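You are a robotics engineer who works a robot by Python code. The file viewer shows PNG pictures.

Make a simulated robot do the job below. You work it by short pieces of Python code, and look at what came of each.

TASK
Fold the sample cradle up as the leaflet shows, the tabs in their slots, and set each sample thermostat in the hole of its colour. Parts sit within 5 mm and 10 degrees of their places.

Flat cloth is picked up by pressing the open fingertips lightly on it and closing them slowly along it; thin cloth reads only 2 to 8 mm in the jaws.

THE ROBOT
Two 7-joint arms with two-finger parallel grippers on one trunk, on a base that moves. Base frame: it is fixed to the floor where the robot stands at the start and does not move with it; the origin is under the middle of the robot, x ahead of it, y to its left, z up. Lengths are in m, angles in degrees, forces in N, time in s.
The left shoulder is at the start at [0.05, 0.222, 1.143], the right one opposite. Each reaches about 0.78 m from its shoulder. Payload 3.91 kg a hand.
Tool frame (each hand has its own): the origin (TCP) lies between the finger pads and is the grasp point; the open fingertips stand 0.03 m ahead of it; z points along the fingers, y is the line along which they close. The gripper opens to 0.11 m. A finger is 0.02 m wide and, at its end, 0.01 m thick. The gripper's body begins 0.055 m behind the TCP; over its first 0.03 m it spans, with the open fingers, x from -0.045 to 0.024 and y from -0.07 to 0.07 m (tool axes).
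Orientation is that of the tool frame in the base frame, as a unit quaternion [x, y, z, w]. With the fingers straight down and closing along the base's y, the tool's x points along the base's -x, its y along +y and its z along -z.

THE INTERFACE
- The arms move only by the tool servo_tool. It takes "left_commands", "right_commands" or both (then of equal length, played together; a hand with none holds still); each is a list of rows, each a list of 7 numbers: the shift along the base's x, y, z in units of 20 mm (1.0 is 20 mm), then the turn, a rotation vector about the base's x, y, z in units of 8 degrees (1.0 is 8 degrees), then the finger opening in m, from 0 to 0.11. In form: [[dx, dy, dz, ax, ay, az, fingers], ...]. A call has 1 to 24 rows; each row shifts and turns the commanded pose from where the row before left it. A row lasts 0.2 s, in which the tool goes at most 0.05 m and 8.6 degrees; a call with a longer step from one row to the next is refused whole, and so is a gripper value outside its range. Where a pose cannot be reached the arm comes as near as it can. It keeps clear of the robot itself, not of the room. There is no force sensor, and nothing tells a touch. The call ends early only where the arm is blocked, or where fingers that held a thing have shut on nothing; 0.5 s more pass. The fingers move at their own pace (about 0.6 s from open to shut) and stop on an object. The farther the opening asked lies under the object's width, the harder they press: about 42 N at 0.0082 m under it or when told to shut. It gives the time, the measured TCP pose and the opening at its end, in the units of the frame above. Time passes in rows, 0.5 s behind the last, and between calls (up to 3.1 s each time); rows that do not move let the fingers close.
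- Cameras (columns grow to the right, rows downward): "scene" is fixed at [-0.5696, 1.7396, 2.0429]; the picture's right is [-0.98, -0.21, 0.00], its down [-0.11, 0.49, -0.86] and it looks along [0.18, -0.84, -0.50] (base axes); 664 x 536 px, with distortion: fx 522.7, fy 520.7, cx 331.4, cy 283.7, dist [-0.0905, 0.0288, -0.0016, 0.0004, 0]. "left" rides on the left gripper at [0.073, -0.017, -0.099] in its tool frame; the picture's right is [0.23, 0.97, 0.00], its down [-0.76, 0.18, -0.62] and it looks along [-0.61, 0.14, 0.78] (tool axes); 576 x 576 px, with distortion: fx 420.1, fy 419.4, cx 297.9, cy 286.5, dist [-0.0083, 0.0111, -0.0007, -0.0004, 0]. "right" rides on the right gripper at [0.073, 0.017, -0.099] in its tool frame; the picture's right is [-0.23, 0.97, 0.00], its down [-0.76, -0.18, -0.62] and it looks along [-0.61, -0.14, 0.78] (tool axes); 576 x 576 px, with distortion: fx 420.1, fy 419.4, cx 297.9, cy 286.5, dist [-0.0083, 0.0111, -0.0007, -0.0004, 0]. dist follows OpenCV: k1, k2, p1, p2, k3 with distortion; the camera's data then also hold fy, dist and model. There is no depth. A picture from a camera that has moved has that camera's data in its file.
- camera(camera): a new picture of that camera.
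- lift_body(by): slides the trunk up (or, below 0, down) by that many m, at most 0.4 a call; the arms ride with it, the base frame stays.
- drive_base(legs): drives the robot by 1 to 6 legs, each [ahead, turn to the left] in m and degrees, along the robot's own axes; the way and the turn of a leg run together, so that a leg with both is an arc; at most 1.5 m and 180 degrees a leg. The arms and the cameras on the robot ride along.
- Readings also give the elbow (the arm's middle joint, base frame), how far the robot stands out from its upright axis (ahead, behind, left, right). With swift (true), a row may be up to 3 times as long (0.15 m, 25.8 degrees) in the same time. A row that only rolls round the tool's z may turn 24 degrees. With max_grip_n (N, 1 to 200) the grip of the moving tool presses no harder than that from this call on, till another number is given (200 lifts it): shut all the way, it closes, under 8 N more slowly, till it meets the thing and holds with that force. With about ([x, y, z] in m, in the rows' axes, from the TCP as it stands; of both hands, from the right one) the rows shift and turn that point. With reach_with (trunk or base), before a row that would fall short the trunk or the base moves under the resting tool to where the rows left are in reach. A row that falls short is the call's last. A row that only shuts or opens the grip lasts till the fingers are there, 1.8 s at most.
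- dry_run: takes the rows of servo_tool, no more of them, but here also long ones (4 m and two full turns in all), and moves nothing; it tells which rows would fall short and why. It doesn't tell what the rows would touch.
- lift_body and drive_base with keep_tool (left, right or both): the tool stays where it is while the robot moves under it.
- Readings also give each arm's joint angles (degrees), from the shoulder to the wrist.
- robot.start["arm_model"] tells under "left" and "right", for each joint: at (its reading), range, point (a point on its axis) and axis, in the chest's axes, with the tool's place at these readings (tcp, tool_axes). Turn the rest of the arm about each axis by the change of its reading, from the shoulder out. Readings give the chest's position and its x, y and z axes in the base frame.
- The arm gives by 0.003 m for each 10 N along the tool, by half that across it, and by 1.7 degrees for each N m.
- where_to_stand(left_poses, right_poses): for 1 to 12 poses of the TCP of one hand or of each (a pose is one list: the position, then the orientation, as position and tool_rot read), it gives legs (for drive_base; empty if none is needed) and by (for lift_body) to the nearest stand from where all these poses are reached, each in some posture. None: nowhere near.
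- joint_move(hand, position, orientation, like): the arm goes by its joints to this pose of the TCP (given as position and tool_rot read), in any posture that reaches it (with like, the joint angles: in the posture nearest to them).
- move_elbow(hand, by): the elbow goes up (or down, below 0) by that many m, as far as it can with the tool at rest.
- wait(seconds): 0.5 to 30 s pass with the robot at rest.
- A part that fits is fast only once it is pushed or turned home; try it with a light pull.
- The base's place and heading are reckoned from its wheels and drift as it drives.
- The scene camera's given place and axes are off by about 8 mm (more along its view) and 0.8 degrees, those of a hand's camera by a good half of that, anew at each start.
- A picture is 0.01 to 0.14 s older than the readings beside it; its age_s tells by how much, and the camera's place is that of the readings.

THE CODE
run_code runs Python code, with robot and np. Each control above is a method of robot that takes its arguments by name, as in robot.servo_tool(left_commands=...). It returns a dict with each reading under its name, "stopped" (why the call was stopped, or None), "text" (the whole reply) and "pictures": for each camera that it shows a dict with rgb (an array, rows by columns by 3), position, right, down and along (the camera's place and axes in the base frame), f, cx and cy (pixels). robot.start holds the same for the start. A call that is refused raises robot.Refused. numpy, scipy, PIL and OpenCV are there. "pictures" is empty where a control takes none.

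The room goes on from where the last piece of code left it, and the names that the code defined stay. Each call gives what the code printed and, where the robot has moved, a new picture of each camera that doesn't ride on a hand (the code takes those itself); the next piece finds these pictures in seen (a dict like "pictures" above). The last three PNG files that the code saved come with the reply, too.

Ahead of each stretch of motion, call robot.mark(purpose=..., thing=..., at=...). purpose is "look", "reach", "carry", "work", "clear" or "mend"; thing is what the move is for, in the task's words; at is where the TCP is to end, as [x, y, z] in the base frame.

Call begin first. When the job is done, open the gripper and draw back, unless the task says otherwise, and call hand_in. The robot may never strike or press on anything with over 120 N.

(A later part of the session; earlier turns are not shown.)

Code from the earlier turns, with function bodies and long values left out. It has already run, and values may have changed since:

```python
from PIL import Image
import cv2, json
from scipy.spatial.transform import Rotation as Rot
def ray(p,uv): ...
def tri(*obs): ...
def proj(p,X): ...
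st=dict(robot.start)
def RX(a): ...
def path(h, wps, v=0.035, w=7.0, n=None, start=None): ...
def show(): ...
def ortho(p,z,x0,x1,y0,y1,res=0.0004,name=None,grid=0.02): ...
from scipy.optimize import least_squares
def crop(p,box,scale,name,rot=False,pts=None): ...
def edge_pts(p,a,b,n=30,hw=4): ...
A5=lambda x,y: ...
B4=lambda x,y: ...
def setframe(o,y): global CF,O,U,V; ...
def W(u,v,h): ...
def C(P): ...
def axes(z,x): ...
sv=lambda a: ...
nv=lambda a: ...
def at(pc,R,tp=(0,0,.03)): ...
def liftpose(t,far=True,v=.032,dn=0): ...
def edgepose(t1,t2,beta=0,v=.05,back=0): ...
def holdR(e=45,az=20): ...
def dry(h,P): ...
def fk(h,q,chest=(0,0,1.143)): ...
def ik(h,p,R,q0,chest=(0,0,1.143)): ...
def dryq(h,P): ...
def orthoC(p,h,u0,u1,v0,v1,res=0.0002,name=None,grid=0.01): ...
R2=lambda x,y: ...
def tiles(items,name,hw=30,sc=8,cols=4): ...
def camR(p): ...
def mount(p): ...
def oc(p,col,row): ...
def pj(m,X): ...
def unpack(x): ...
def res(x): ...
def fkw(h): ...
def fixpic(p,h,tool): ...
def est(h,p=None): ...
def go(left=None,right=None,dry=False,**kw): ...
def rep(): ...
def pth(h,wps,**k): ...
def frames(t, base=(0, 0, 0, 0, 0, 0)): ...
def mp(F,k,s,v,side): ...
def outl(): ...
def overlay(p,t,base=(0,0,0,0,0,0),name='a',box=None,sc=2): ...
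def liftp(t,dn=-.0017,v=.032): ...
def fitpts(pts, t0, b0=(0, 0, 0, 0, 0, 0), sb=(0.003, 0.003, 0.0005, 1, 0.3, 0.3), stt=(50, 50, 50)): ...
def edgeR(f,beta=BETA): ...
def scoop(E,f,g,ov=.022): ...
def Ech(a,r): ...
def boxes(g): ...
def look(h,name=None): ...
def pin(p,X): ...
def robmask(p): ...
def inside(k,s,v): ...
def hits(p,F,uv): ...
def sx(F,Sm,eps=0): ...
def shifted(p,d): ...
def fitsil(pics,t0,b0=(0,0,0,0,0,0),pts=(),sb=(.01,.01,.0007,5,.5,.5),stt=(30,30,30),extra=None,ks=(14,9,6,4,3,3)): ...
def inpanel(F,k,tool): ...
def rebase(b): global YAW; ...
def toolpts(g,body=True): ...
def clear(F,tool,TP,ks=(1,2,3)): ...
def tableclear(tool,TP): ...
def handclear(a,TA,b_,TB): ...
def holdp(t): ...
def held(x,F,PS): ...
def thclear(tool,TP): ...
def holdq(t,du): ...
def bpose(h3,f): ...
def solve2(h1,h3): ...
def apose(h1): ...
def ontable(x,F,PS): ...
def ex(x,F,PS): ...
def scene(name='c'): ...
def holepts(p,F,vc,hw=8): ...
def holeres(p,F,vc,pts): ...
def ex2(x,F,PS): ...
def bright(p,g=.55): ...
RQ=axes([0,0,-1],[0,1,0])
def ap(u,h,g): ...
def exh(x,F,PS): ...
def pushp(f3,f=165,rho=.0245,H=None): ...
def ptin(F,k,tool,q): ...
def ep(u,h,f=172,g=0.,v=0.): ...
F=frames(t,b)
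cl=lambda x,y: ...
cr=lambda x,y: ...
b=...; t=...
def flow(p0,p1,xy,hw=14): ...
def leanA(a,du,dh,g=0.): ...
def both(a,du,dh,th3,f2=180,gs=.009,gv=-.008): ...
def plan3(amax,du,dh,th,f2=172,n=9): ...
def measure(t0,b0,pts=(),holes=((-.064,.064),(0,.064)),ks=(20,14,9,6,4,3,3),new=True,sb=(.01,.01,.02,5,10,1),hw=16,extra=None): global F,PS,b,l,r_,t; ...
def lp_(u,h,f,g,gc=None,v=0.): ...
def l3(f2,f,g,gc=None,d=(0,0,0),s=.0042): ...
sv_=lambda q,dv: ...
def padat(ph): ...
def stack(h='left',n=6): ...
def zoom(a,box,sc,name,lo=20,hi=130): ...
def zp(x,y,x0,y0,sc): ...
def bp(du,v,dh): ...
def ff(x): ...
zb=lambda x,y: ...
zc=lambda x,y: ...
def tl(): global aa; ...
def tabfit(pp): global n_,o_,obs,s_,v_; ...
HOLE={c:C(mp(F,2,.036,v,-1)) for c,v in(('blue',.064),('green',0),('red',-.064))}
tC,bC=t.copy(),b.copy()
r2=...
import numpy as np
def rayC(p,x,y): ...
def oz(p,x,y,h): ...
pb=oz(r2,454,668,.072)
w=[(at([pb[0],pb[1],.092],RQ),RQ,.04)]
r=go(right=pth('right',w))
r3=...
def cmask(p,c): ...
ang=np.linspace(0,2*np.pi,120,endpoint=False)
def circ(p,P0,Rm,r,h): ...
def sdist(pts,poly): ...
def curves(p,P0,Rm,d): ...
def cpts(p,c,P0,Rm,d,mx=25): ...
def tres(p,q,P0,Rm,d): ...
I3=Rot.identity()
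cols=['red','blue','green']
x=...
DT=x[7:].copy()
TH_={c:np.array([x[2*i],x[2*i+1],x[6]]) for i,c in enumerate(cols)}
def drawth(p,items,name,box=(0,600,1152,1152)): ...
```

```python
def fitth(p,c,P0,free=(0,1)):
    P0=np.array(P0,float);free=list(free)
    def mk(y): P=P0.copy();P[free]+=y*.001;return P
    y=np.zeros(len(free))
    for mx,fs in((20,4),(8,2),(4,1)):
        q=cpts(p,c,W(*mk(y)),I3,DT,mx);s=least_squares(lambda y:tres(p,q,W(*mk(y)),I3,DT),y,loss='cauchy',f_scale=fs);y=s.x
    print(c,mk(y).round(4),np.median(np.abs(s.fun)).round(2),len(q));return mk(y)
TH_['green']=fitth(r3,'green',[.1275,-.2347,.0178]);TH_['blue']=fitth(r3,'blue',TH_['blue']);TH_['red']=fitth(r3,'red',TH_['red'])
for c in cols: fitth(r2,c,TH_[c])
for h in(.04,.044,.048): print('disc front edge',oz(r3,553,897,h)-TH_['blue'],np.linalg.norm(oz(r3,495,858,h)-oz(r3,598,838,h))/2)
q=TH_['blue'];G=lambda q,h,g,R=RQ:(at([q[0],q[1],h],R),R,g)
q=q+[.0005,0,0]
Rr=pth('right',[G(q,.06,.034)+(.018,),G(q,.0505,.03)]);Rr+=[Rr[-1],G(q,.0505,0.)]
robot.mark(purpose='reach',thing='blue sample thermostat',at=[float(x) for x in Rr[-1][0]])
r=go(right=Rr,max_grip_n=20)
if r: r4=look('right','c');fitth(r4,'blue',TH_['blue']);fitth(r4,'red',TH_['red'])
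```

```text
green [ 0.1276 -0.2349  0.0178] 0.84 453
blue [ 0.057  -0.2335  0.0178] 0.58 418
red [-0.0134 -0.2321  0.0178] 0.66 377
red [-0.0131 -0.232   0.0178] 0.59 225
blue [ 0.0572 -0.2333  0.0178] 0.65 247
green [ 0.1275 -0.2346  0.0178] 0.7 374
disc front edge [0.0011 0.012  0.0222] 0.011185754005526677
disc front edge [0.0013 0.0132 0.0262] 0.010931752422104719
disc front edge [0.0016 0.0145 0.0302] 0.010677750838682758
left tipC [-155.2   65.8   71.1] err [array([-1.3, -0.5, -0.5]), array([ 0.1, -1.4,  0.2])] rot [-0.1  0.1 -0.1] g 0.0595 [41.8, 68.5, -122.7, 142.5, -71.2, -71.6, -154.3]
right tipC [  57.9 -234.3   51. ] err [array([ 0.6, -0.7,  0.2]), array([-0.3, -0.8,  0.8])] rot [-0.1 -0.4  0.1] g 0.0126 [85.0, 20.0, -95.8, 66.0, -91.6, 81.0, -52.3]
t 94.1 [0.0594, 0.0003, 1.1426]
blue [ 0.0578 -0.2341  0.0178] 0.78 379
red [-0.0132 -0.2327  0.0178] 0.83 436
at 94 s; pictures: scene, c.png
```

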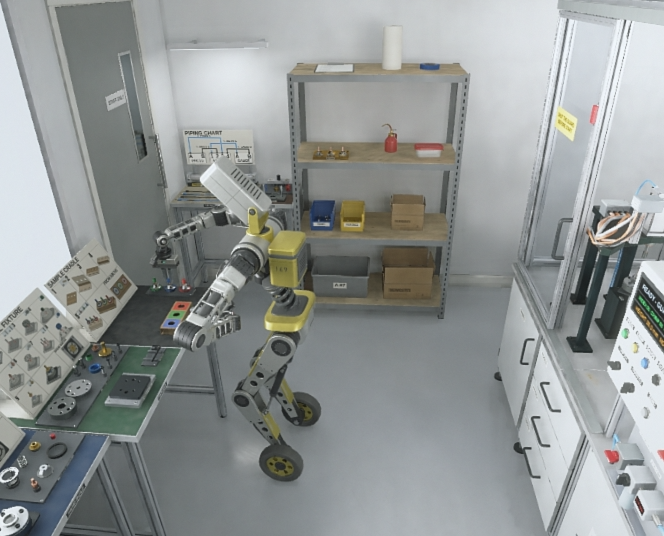

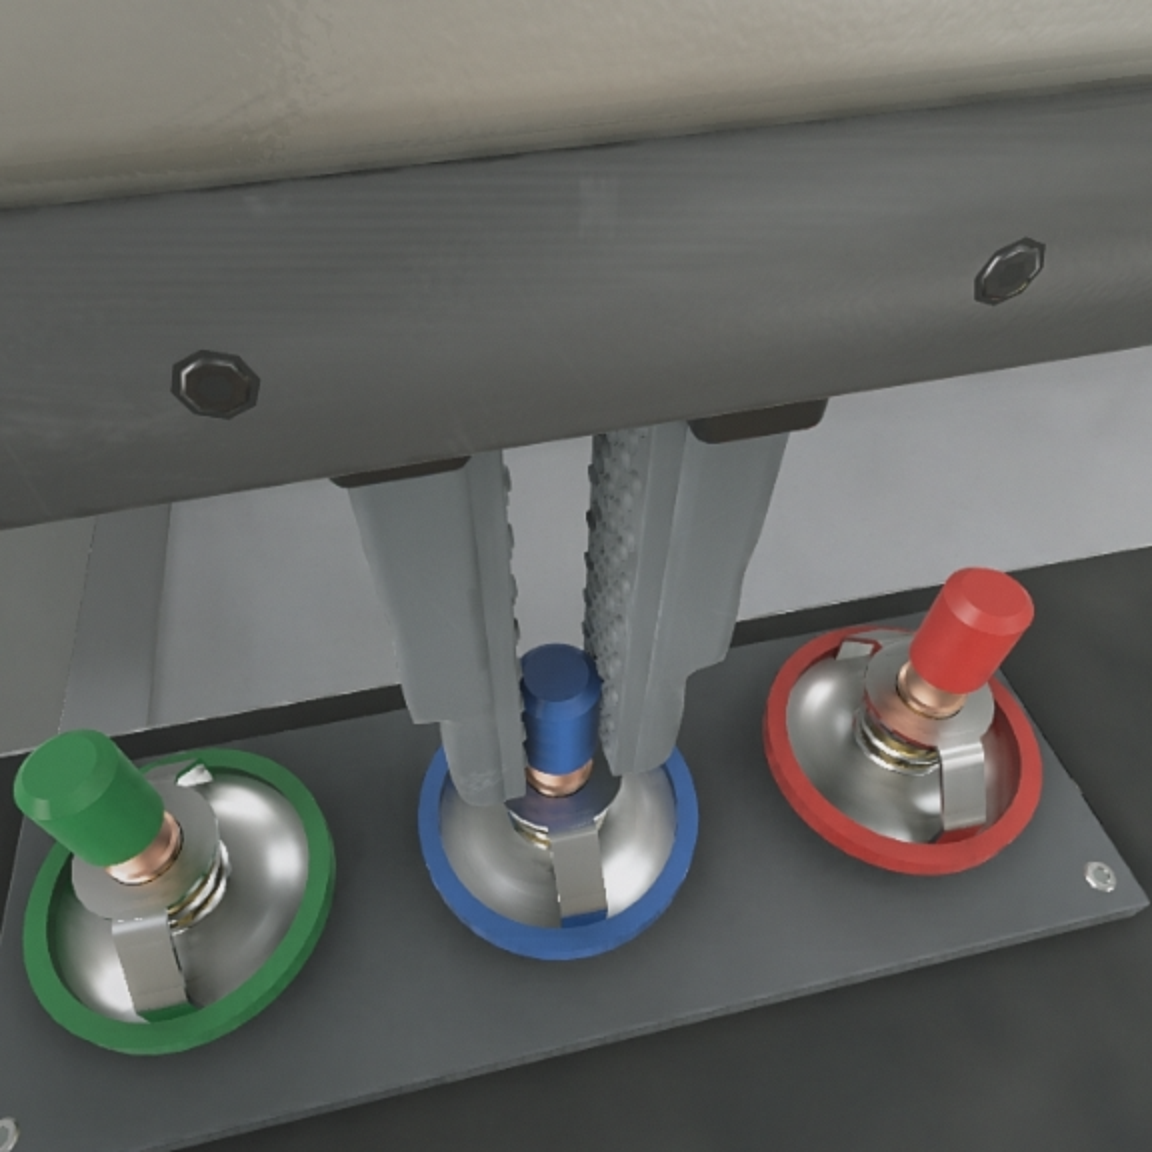

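```python
RP=Rot.from_euler('z',.5,degrees=True)*RQ
def carry(c,hov=.095):
    q=TH_[c];H=HOLE[c];d=(H-q)[:2];d/=np.linalg.norm(d)
    return pth('right',[G(q,.075,0.)+(.013,),G(q[:2]+d*.008,.093,0.),G(q[:2]+d*.035,.106,0.),G(H[:2]-d*.03,.106,0.,RP),G(H[:2]-d*.008,.102,0.,RP),G(H,hov,0.,RP)])
Rr=carry('blue')
robot.mark(purpose='carry',thing='blue sample thermostat',at=[float(x) for x in G(HOLE['blue'],.064,0.)[0]])
r=go(right=Rr)
if r: l=look('left','left');r_=look('right','right')
```

```text
left tipC [-155.3   65.7   70.9] err [array([-1.3, -0.6, -0.5]), array([-0.1, -1.4, -0.1])] rot [-0.   0.1 -0.1] g 0.0595 [41.7, 68.4, -122.7, 142.4, -71.2, -71.7, -154.3]
right tipC [-49.1  61.6  93.4] err [array([-1.7, -1.8, -1.3]), array([-1.1, -1. , -1.9])] rot [-0.1 -0.4 -0.4] g 0.0125 [89.0, -17.1, -95.1, 63.2, -89.1, 85.3, -18.4]
t 97.4 [0.0594, 0.0003, 1.143]
at 97 s; pictures: scene, left.png, right.png
```

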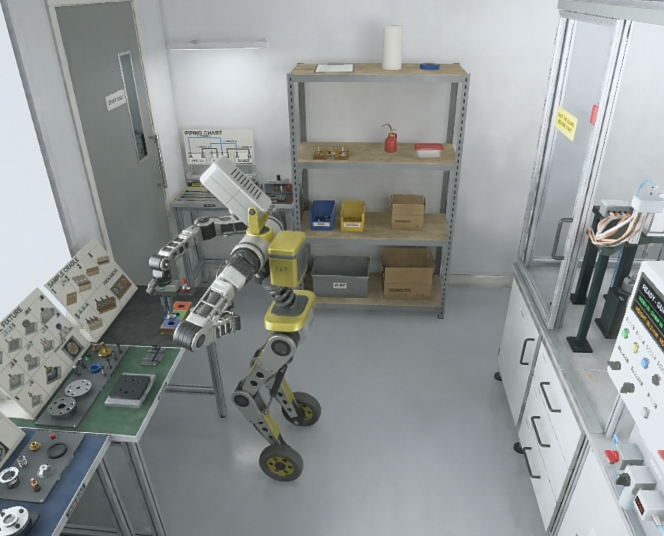

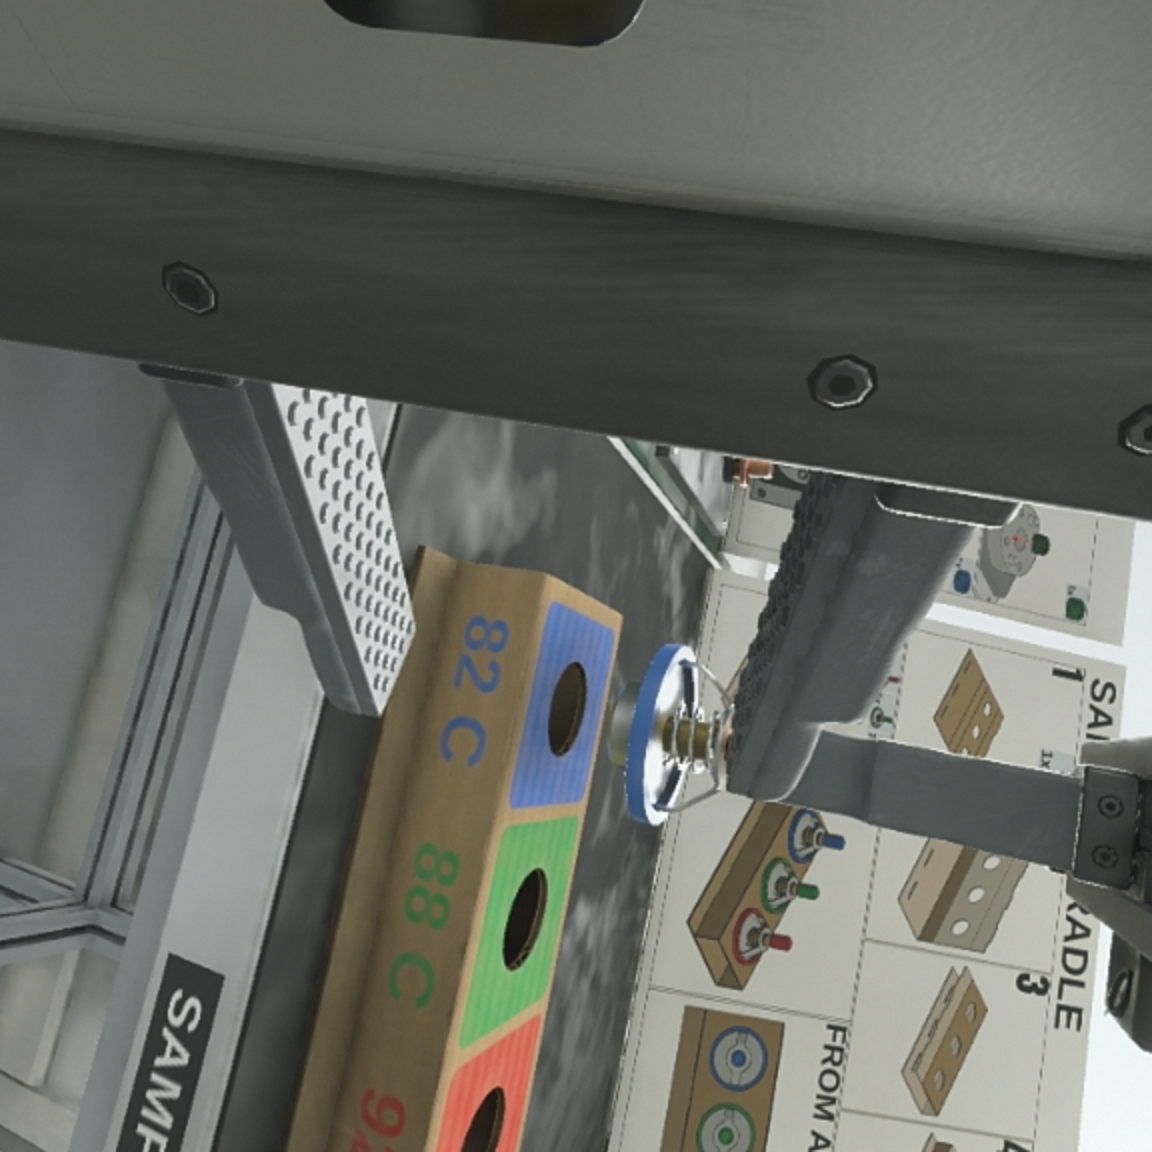

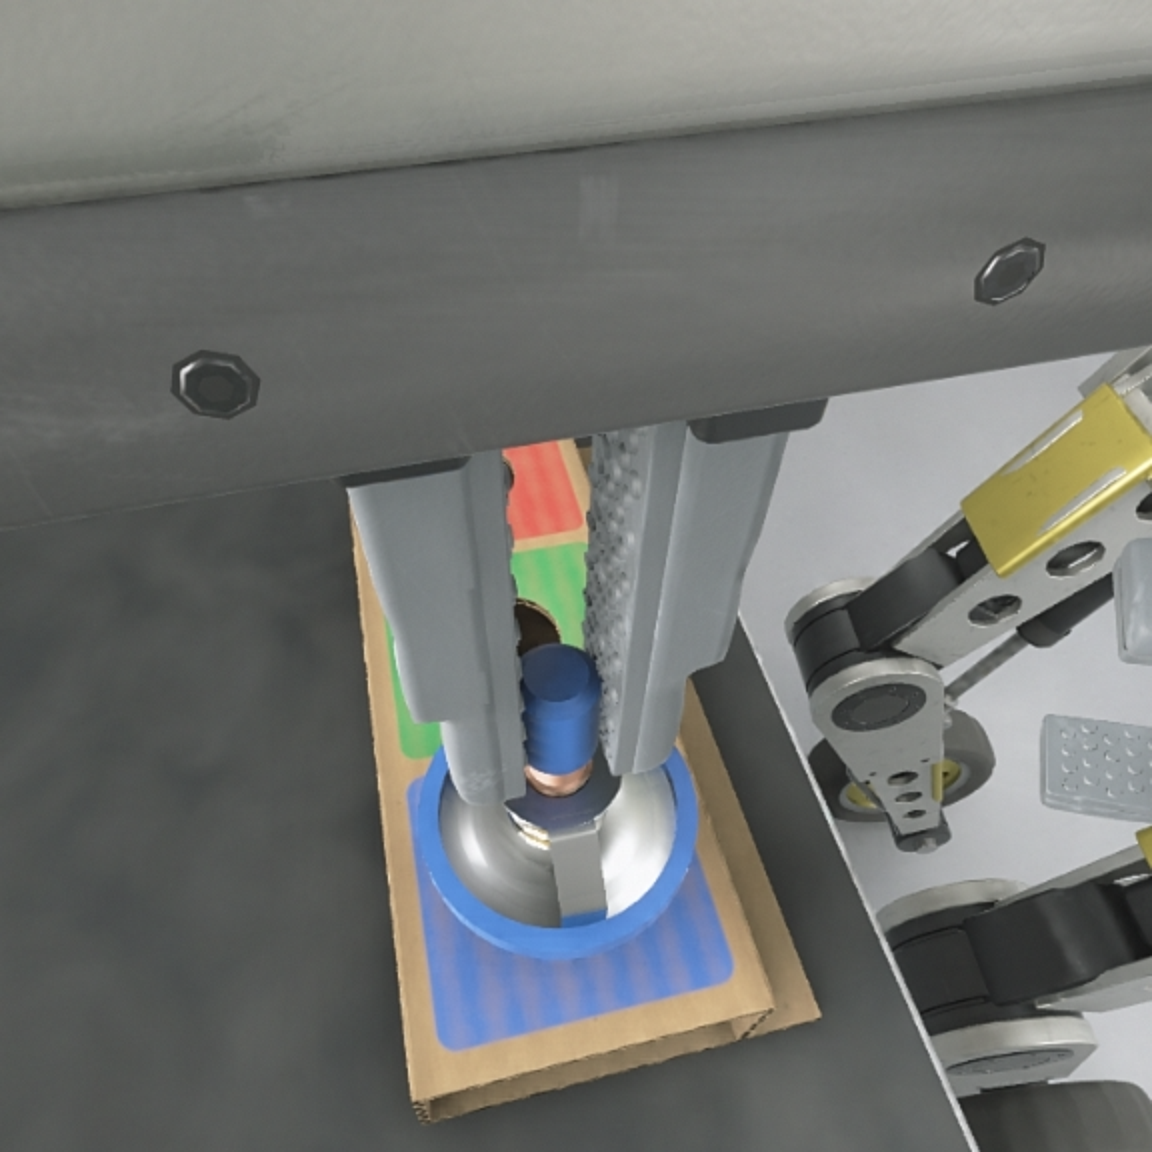

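```python
from scipy.spatial import ConvexHull
def ringL(p,c,P0,free=(1,2)):
    P0=np.array(P0,float);free=list(free);m=cmask(p,c);yy,xx=np.nonzero(m);q=np.c_[xx,yy].astype(float)
    q=q[sdist(q,curves(p,W(*P0),I3,DT)[0])<9];hv=q[ConvexHull(q).vertices]
    def mk(y): P=P0.copy();P[free]+=y*.001;return P
    s=least_squares(lambda y:sdist(hv,curves(p,W(*mk(y[:-1])),I3,DT)[0])+y[-1],np.zeros(len(free)+1),loss='cauchy',f_scale=1.5);print('left ring',mk(s.x[:-1]).round(4),s.x[-1].round(1),np.median(np.abs(s.fun)).round(2));return mk(s.x[:-1])
tip=C(r_['tool'][0]+r_['tool'][1].apply([0,0,.03]));print(tip)
P=fitth(r_,'blue',tip-[0,0,.0332]);PL=ringL(l,'blue',P)
Fc=frames(tC,bC)
for p,xy,k,s_1,v in((r_,(822,1017),0,-.092,.1),): print(oz(p,*xy,.0025),C(mp(Fc,k,s_1,v,1)))
im=cv2.resize(l['rgb'][::-1,::-1].copy(),(1152*4,1152*4),interpolation=cv2.INTER_CUBIC)
for k in [curves(l,W(*PL),I3,DT)[0],circ(l,W(*HOLE['blue']),I3,.015,0),circ(l,W(*PL),I3,.013,-.011)]: cv2.polylines(im,[(((cv2.convexHull(k.astype(np.float32))+.5)*4-.5)*16).astype(np.int32)],True,(255,255,0),1,cv2.LINE_AA,4)
Image.fromarray(im).crop((520*4,600*4,780*4,860*4)).rotate(90).save('a.png')
```

```text
[-0.0492  0.0616  0.0935]
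blue [-0.0492  0.0621  0.0603] 1.0 248
left ring [-0.0492  0.0627  0.0606] 4.4 0.3
[-0.1027  0.0998  0.0025] [-0.1014  0.0995  0.0024]
at 97 s; pictures: a.png
```

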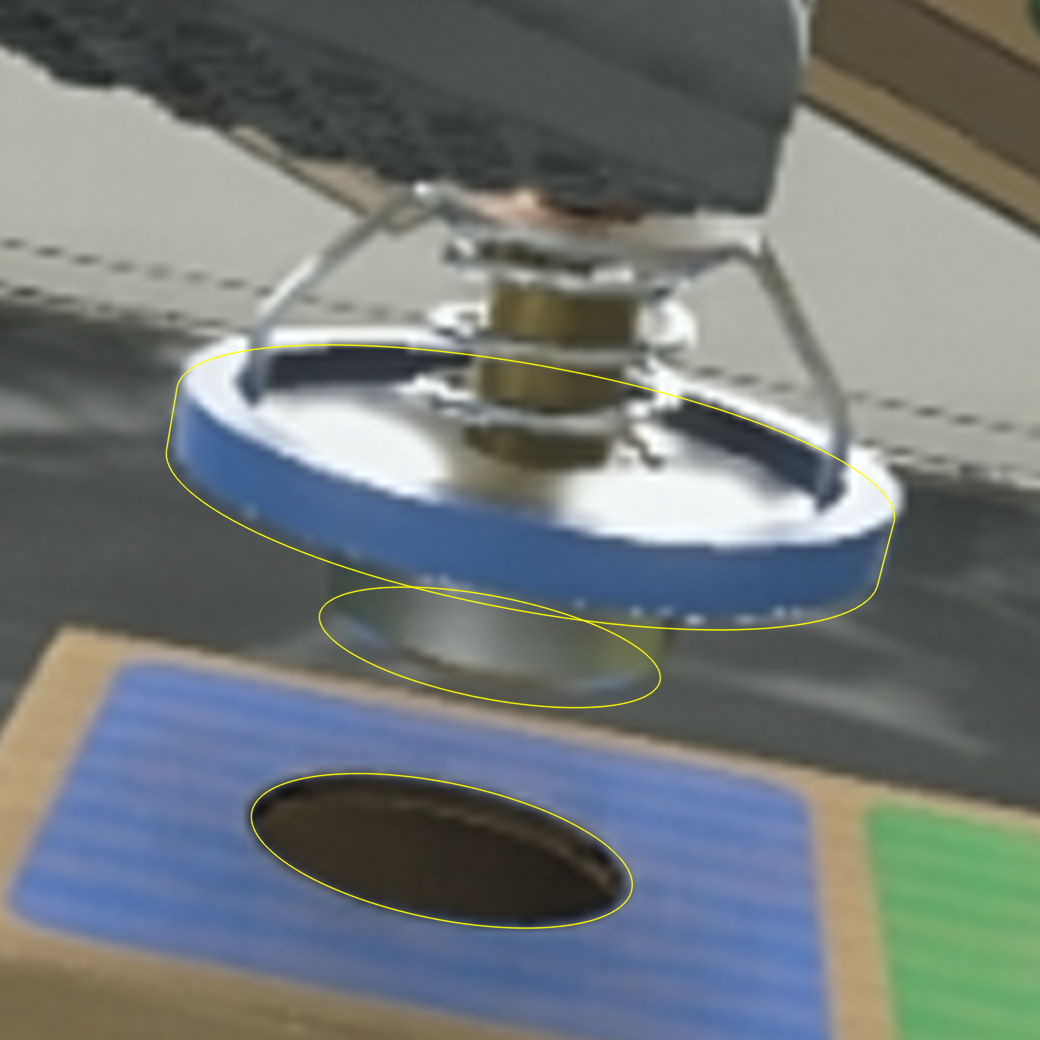

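```python
def lower(c,dd=(-.0003,.0003),h=.064):
    H=HOLE[c][:2]+dd
    return pth('right',[G(H,.078,0.,RP)+(.009,),G(H,h+.002,0.,RP)+(.005,),G(H,h,0.,RP)])
def side(c,name='a'):
    uv=(575-proj(l,W(*HOLE[c]))[0])*2;im=cv2.resize(l['rgb'][::-1,::-1].copy(),(1152*4,1152*4),interpolation=cv2.INTER_CUBIC)
    for k in [curves(l,W(*HOLE[c]),I3,DT)[0]]: cv2.polylines(im,[(((cv2.convexHull(k.astype(np.float32))+.5)*4-.5)*16).astype(np.int32)],True,(255,255,0),1,cv2.LINE_AA,4)
    x,y=int(uv[0]),int(uv[1]);Image.fromarray(im).crop(((x-90)*4,(y-140)*4,(x+190)*4,(y+140)*4)).rotate(90).save(name+'.png')
Rr=lower('blue')
robot.mark(purpose='carry',thing='blue sample thermostat',at=[float(x) for x in Rr[-1][0]])
r=go(right=Rr)
if r: l=look('left');r_=look('right','right');side('blue')
```

```text
left tipC [-155.2   65.8   71.5] err [array([-1.4, -0.5, -0.3]), array([ 0.3, -1.3,  0.8])] rot [-0.   0.1 -0.1] g 0.0595 [41.7, 68.4, -122.7, 142.4, -71.2, -71.7, -154.2]
right tipC [-47.7  63.1  64.5] err [array([-0.5, -0.1, -0.2]), array([ 0.9, -0.4,  1.1])] rot [-0.1 -0.4 -0.1] g 0.0125 [86.0, -17.8, -97.5, 61.5, -90.8, 82.7, -19.4]
t 98.7 [0.0597, 0.0004, 1.1438]
at 99 s; pictures: scene, left.png, right.png, a.png
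```

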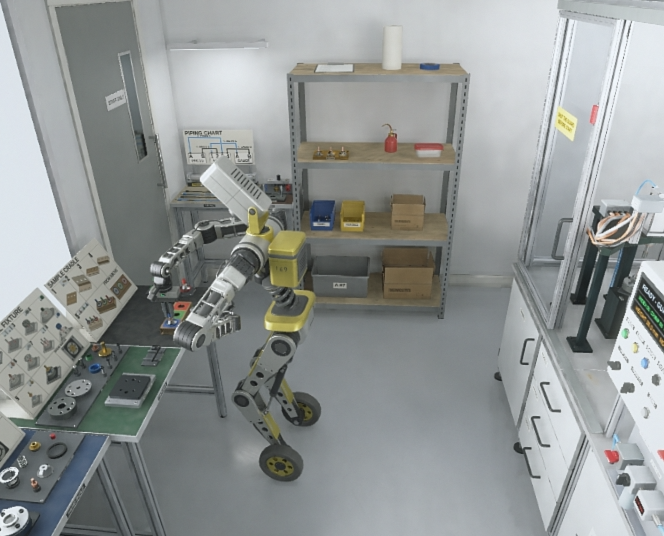

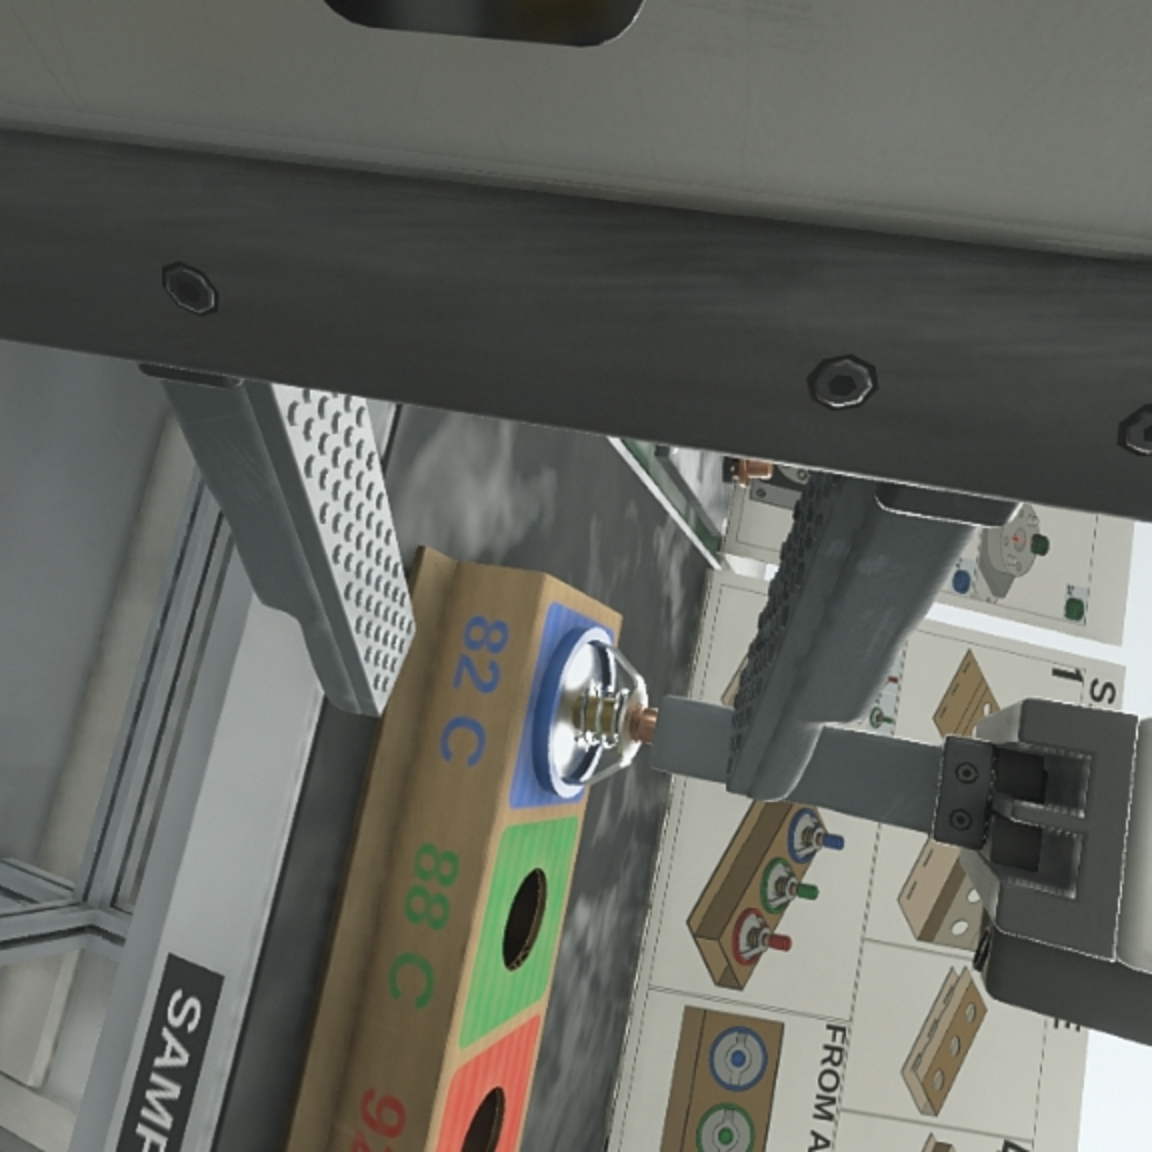

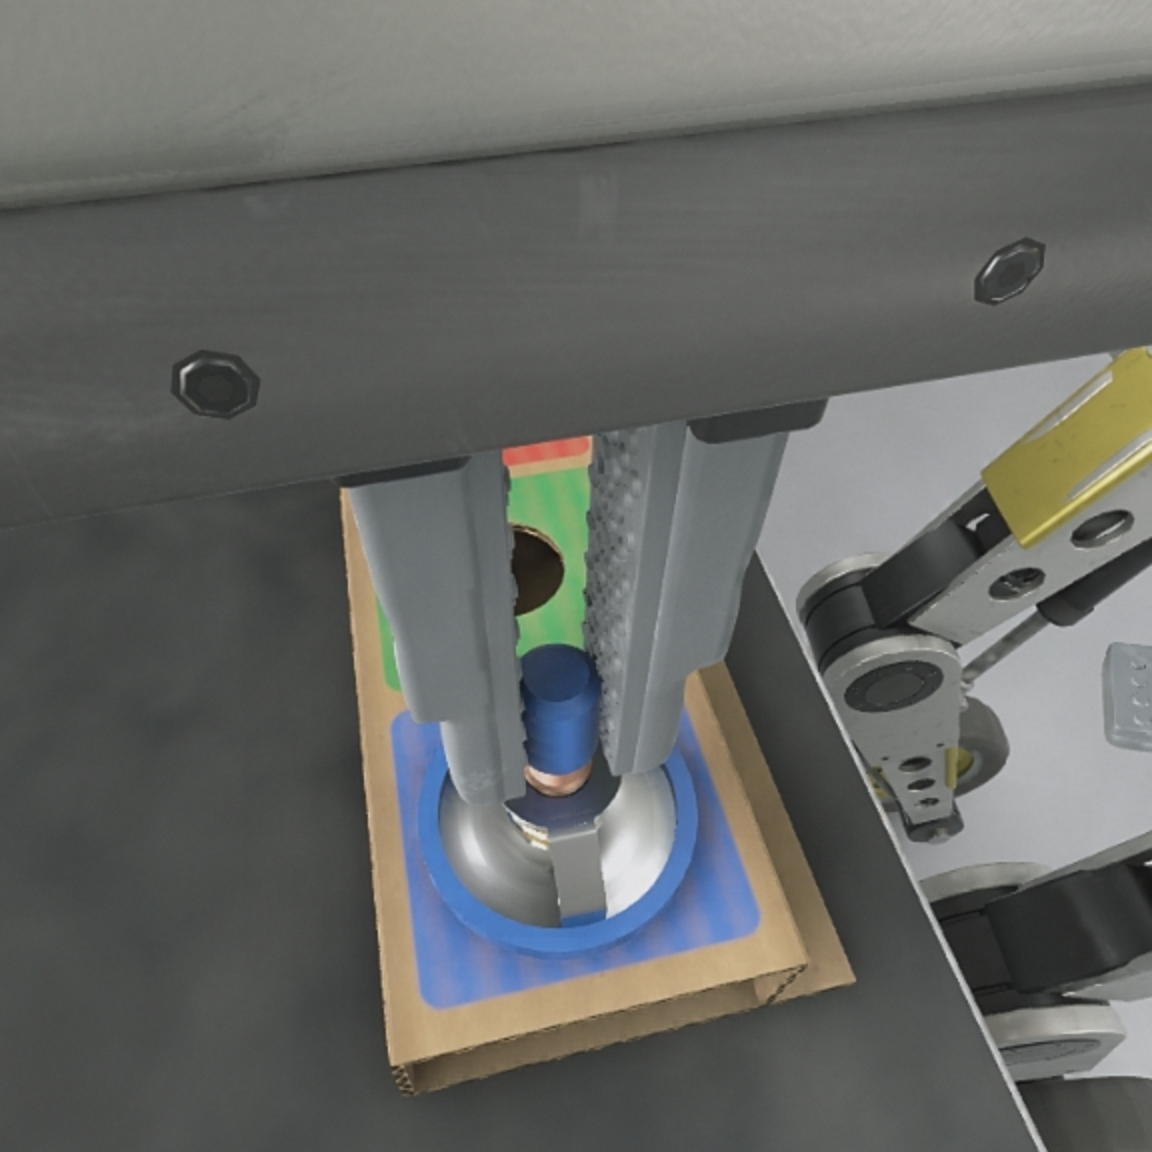

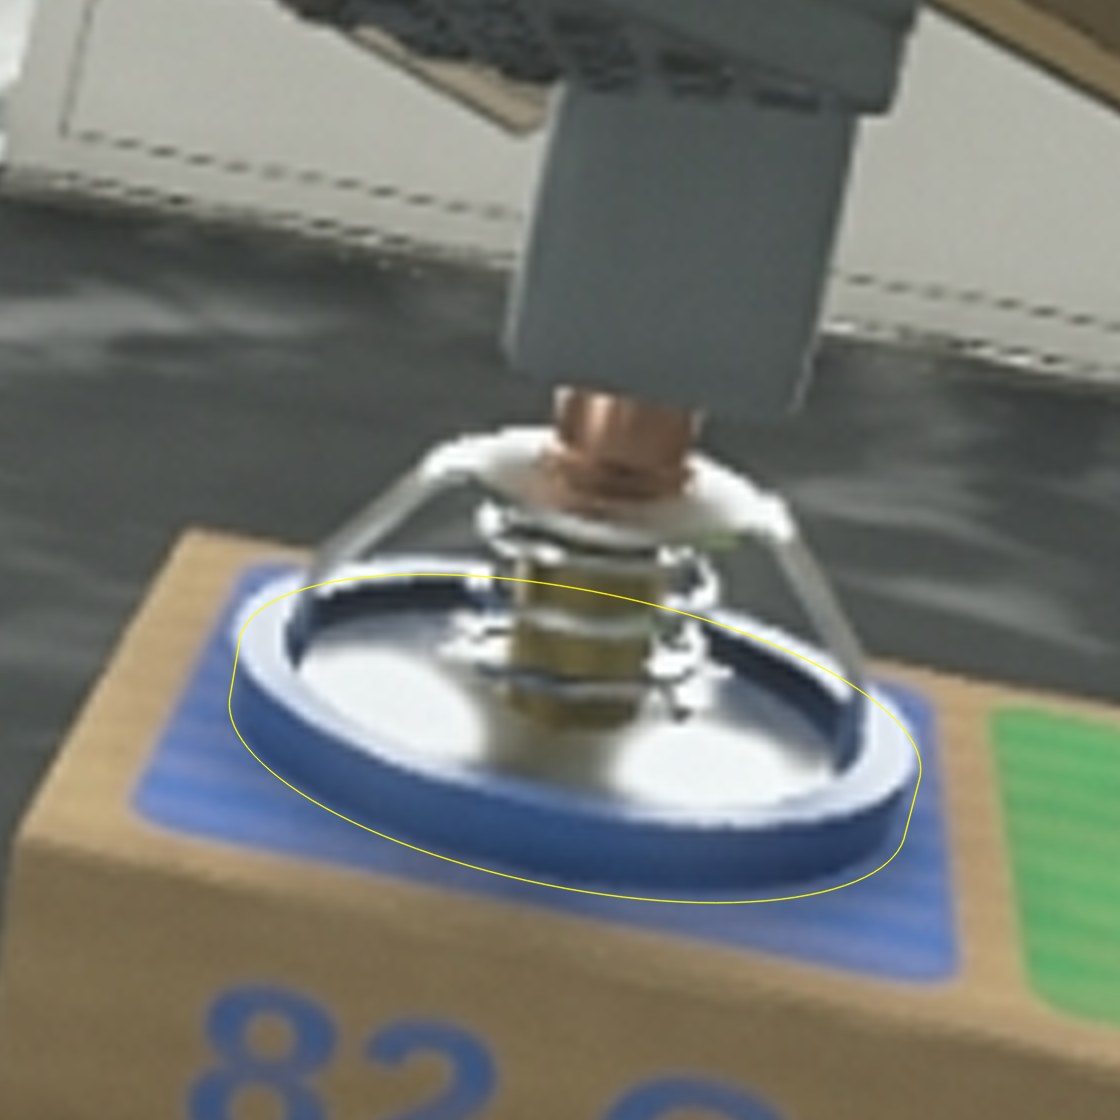

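```python
def release_to(c,nxt,dd=(-.0003,.0003),h=.0627,seat=True):
    H=HOLE[c][:2]+dd;q=TH_[nxt][:2];d=q-H;d/=np.linalg.norm(d)
    P=([G(H,h,0.,RP)] if seat else [])+[G(H,h,.034,RP)]
    robot.mark(purpose='clear',thing=c+' sample thermostat',at=[float(x) for x in G(H,.095,0.)[0]])
    P+=[(p,R,.034) for p,R,g in path('right',[G(H,.095,.034,RP)+(.017,)],start=P[-1][:2])]
    if not go(right=P): return
    P=pth('right',[G(H+d*.02,.104,.034,RP),G(q-d*.03,.098,.034)+(.04,),G(q-d*.008,.092,.034),G(q,.083,.034)])
    robot.mark(purpose='reach',thing=nxt+' sample thermostat',at=[float(x) for x in G(q,.0505,0.)[0]])
    return go(right=P)
r=release_to('blue','green')
if r:
    l=look('left');side('blue');r_=look('right','right');pg=fitth(r_,'green',TH_['green'])
```

```text
left tipC [-155.2   65.7   71.2] err [array([-1.3, -0.5, -0.5]), array([ 0.2, -1.5,  0.5])] rot [-0.1  0.1 -0.2] g 0.0595 [41.7, 68.4, -122.7, 142.4, -71.2, -71.6, -154.2]
right tipC [-48.6  63.   94.1] err [array([-1.1, -0.9, -1.4]), array([-0. ,  0.3, -0.5])] rot [-0.1 -0.4 -0. ] g 0.0335 [89.1, -17.4, -95.1, 62.8, -89.0, 85.3, -18.8]
t 100.1 [0.0598, 0.0005, 1.1437]
left tipC [-155.1   65.9   71.3] err [array([-1.3, -0.5, -0.5]), array([ 0.4, -1.3,  0.6])] rot [-0.   0.1 -0.1] g 0.0595 [41.7, 68.4, -122.7, 142.4, -71.2, -71.7, -154.3]
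right tipC [ 125.7 -237.5   84.4] err [array([-2.1, -3.1,  2. ]), array([-1.9, -2.1,  0.8])] rot [-0.  -0.3  0.1] g 0.0335 [87.0, 2.5, -94.2, 28.7, -87.7, 85.0, -72.5]
t 102.6 [0.0599, 0.0005, 1.1437]
green [ 0.1269 -0.2358  0.0178] 0.7 440
at 103 s; pictures: scene, left.png, a.png, right.png
```

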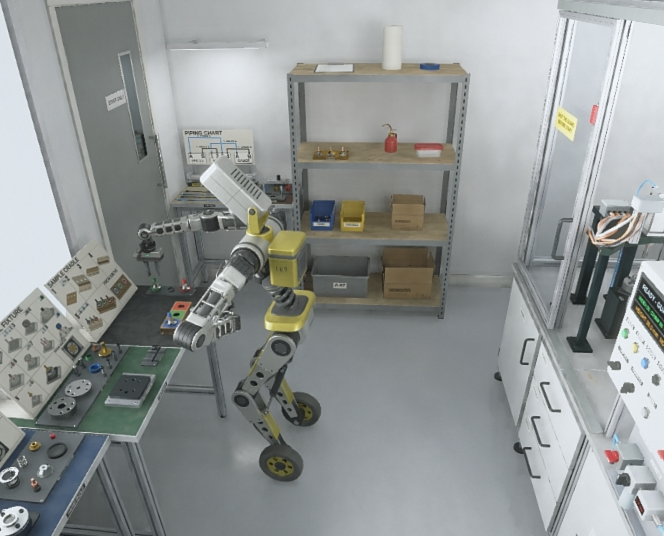

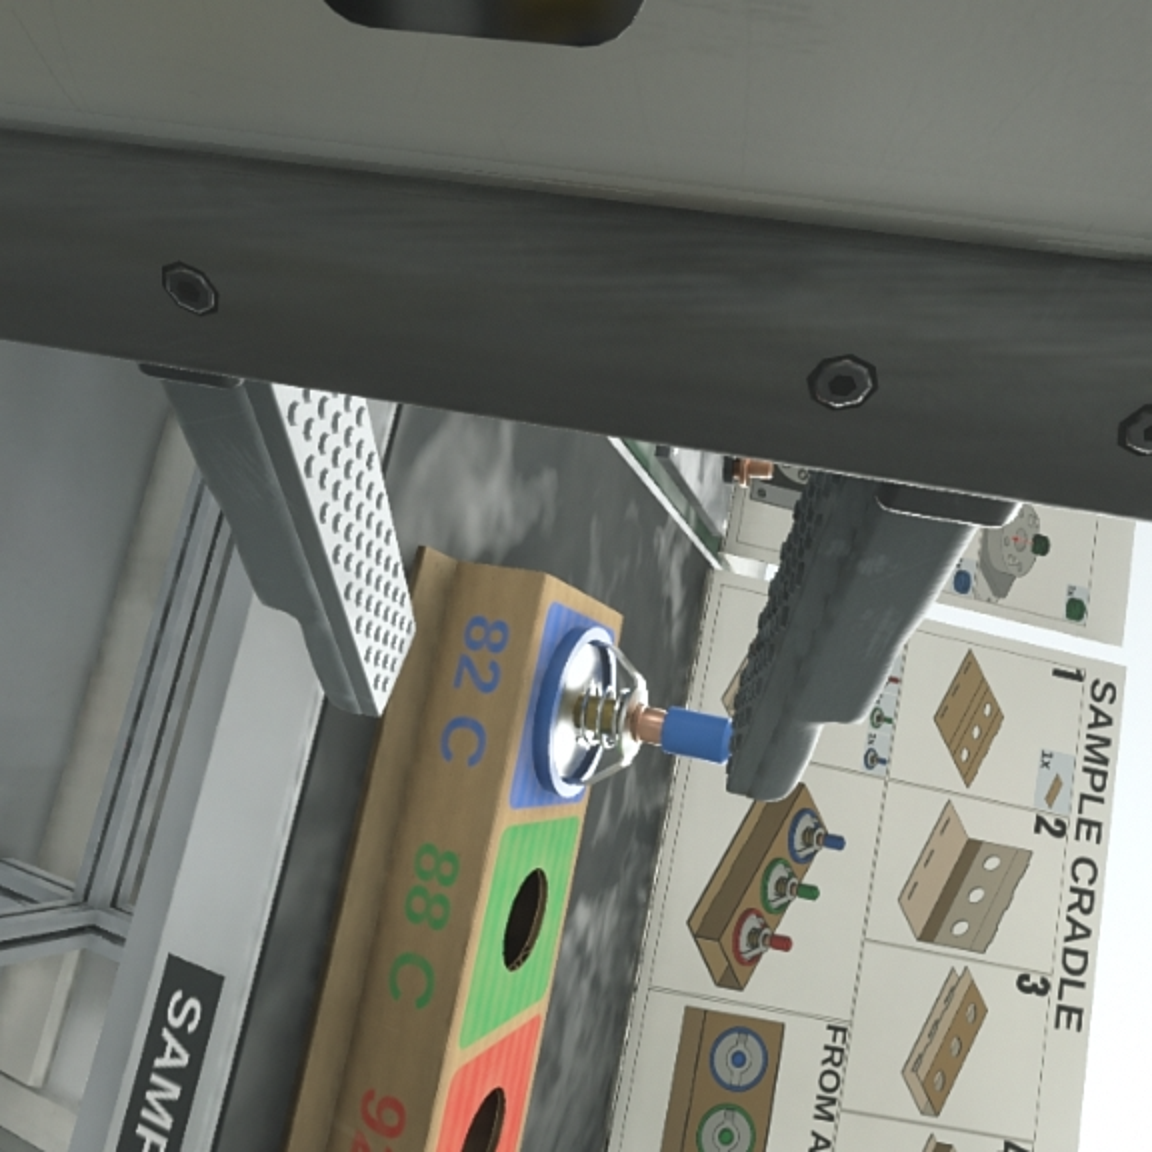

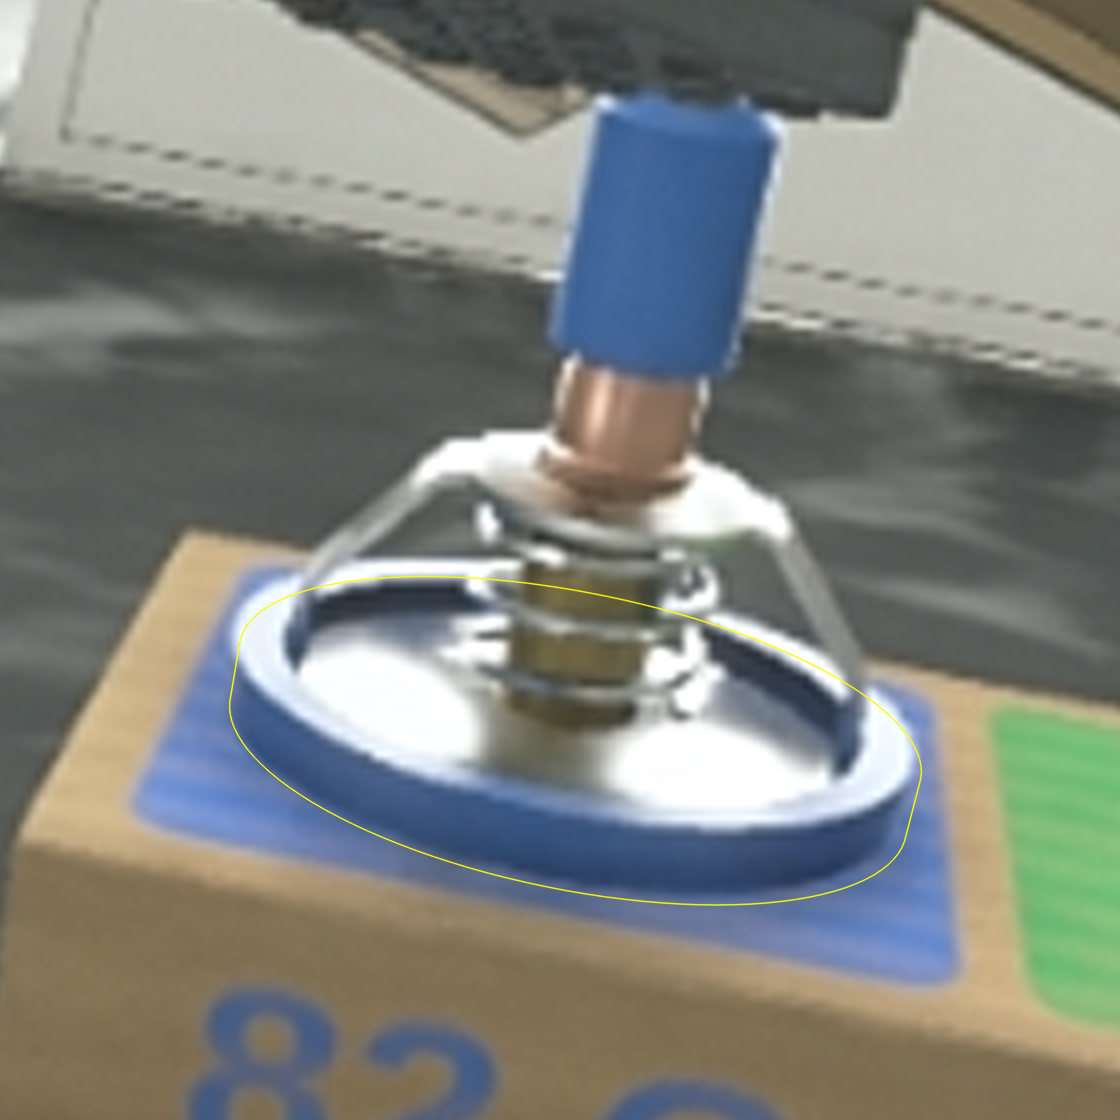

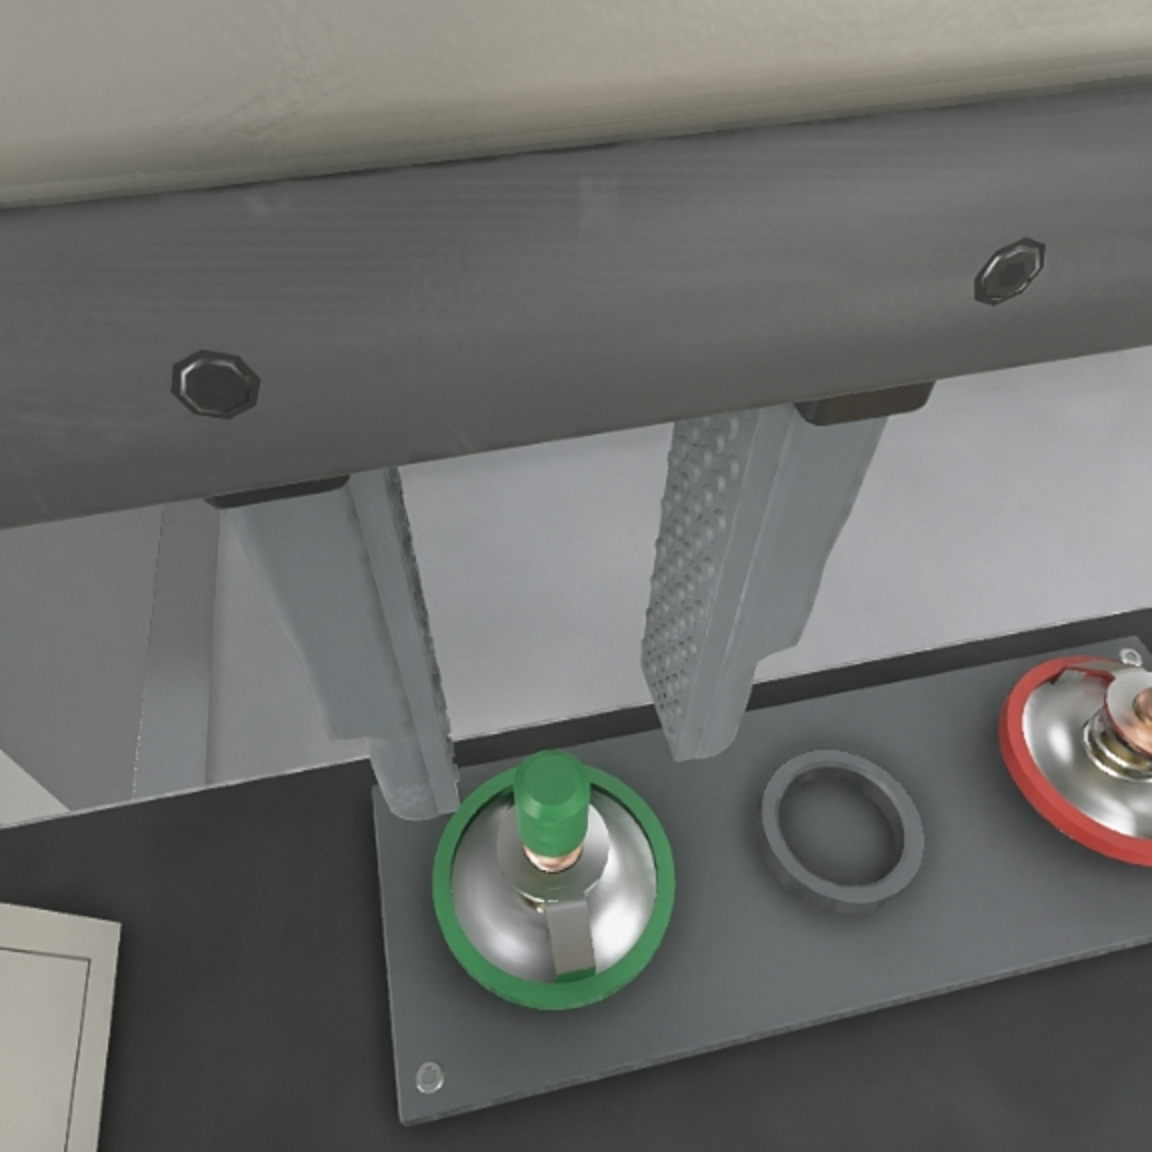

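```python
def pick(c,q):
    TH_[c][:2]=q
    P=pth('right',[G(q,.06,.034)+(.018,),G(q,.0502,.03)]);P+=[P[-1],G(q,.0502,0.)]
    robot.mark(purpose='reach',thing=c+' sample thermostat',at=[float(x) for x in P[-1][0]])
    if not go(right=P,max_grip_n=20): return
    if not .0105<st['right_grip_width']<.0145: print('odd grip');return
    robot.mark(purpose='carry',thing=c+' sample thermostat',at=[float(x) for x in G(HOLE[c],.064,0.)[0]])
    return go(right=carry(c,.088))
def hovercheck(c):
    global l,r_
    l=look('left','left');r_=look('right','right')
    tip=C(r_['tool'][0]+r_['tool'][1].apply([0,0,.03]));print(tip,HOLE[c]);P=fitth(r_,c,tip-[0,0,.0332]);side(c)
r=pick('green',[.1275,-.2347])
if r: hovercheck('green')
```

```text
left tipC [-155.2   65.7   71.2] err [array([-1.3, -0.5, -0.5]), array([ 0.2, -1.5,  0.5])] rot [-0.1  0.1 -0.2] g 0.0595 [41.7, 68.4, -122.7, 142.4, -71.2, -71.6, -154.2]
right tipC [ 127.  -236.4   50.2] err [array([-0.4, -2. , -0.2]), array([-0.9, -1.2,  0.2])] rot [-0.1 -0.3  0.1] g 0.0125 [83.6, 0.0, -94.8, 23.8, -88.4, 81.9, -74.7]
t 104.8 [0.0599, 0.0005, 1.1437]
left tipC [-155.1   65.9   71.3] err [array([-1.3, -0.5, -0.5]), array([ 0.4, -1.3,  0.6])] rot [-0.   0.1 -0.1] g 0.0595 [41.7, 68.4, -122.7, 142.4, -71.2, -71.7, -154.3]
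right tipC [-48.2  -5.   84.9] err [array([-0.4, -4.4, -3.6]), array([ 1. , -3.4, -2.7])] rot [-0.2  0.  -0.1] g 0.0124 [88.5, -4.0, -95.6, 77.2, -90.4, 84.5, -17.7]
t 107.8 [0.0599, 0.0005, 1.1437]
[-0.0486 -0.0046  0.085 ] [-0.0484 -0.0009  0.0323]
green [-0.0488 -0.0039  0.0518] 1.03 243
at 108 s; pictures: scene, left.png, right.png, a.png
```

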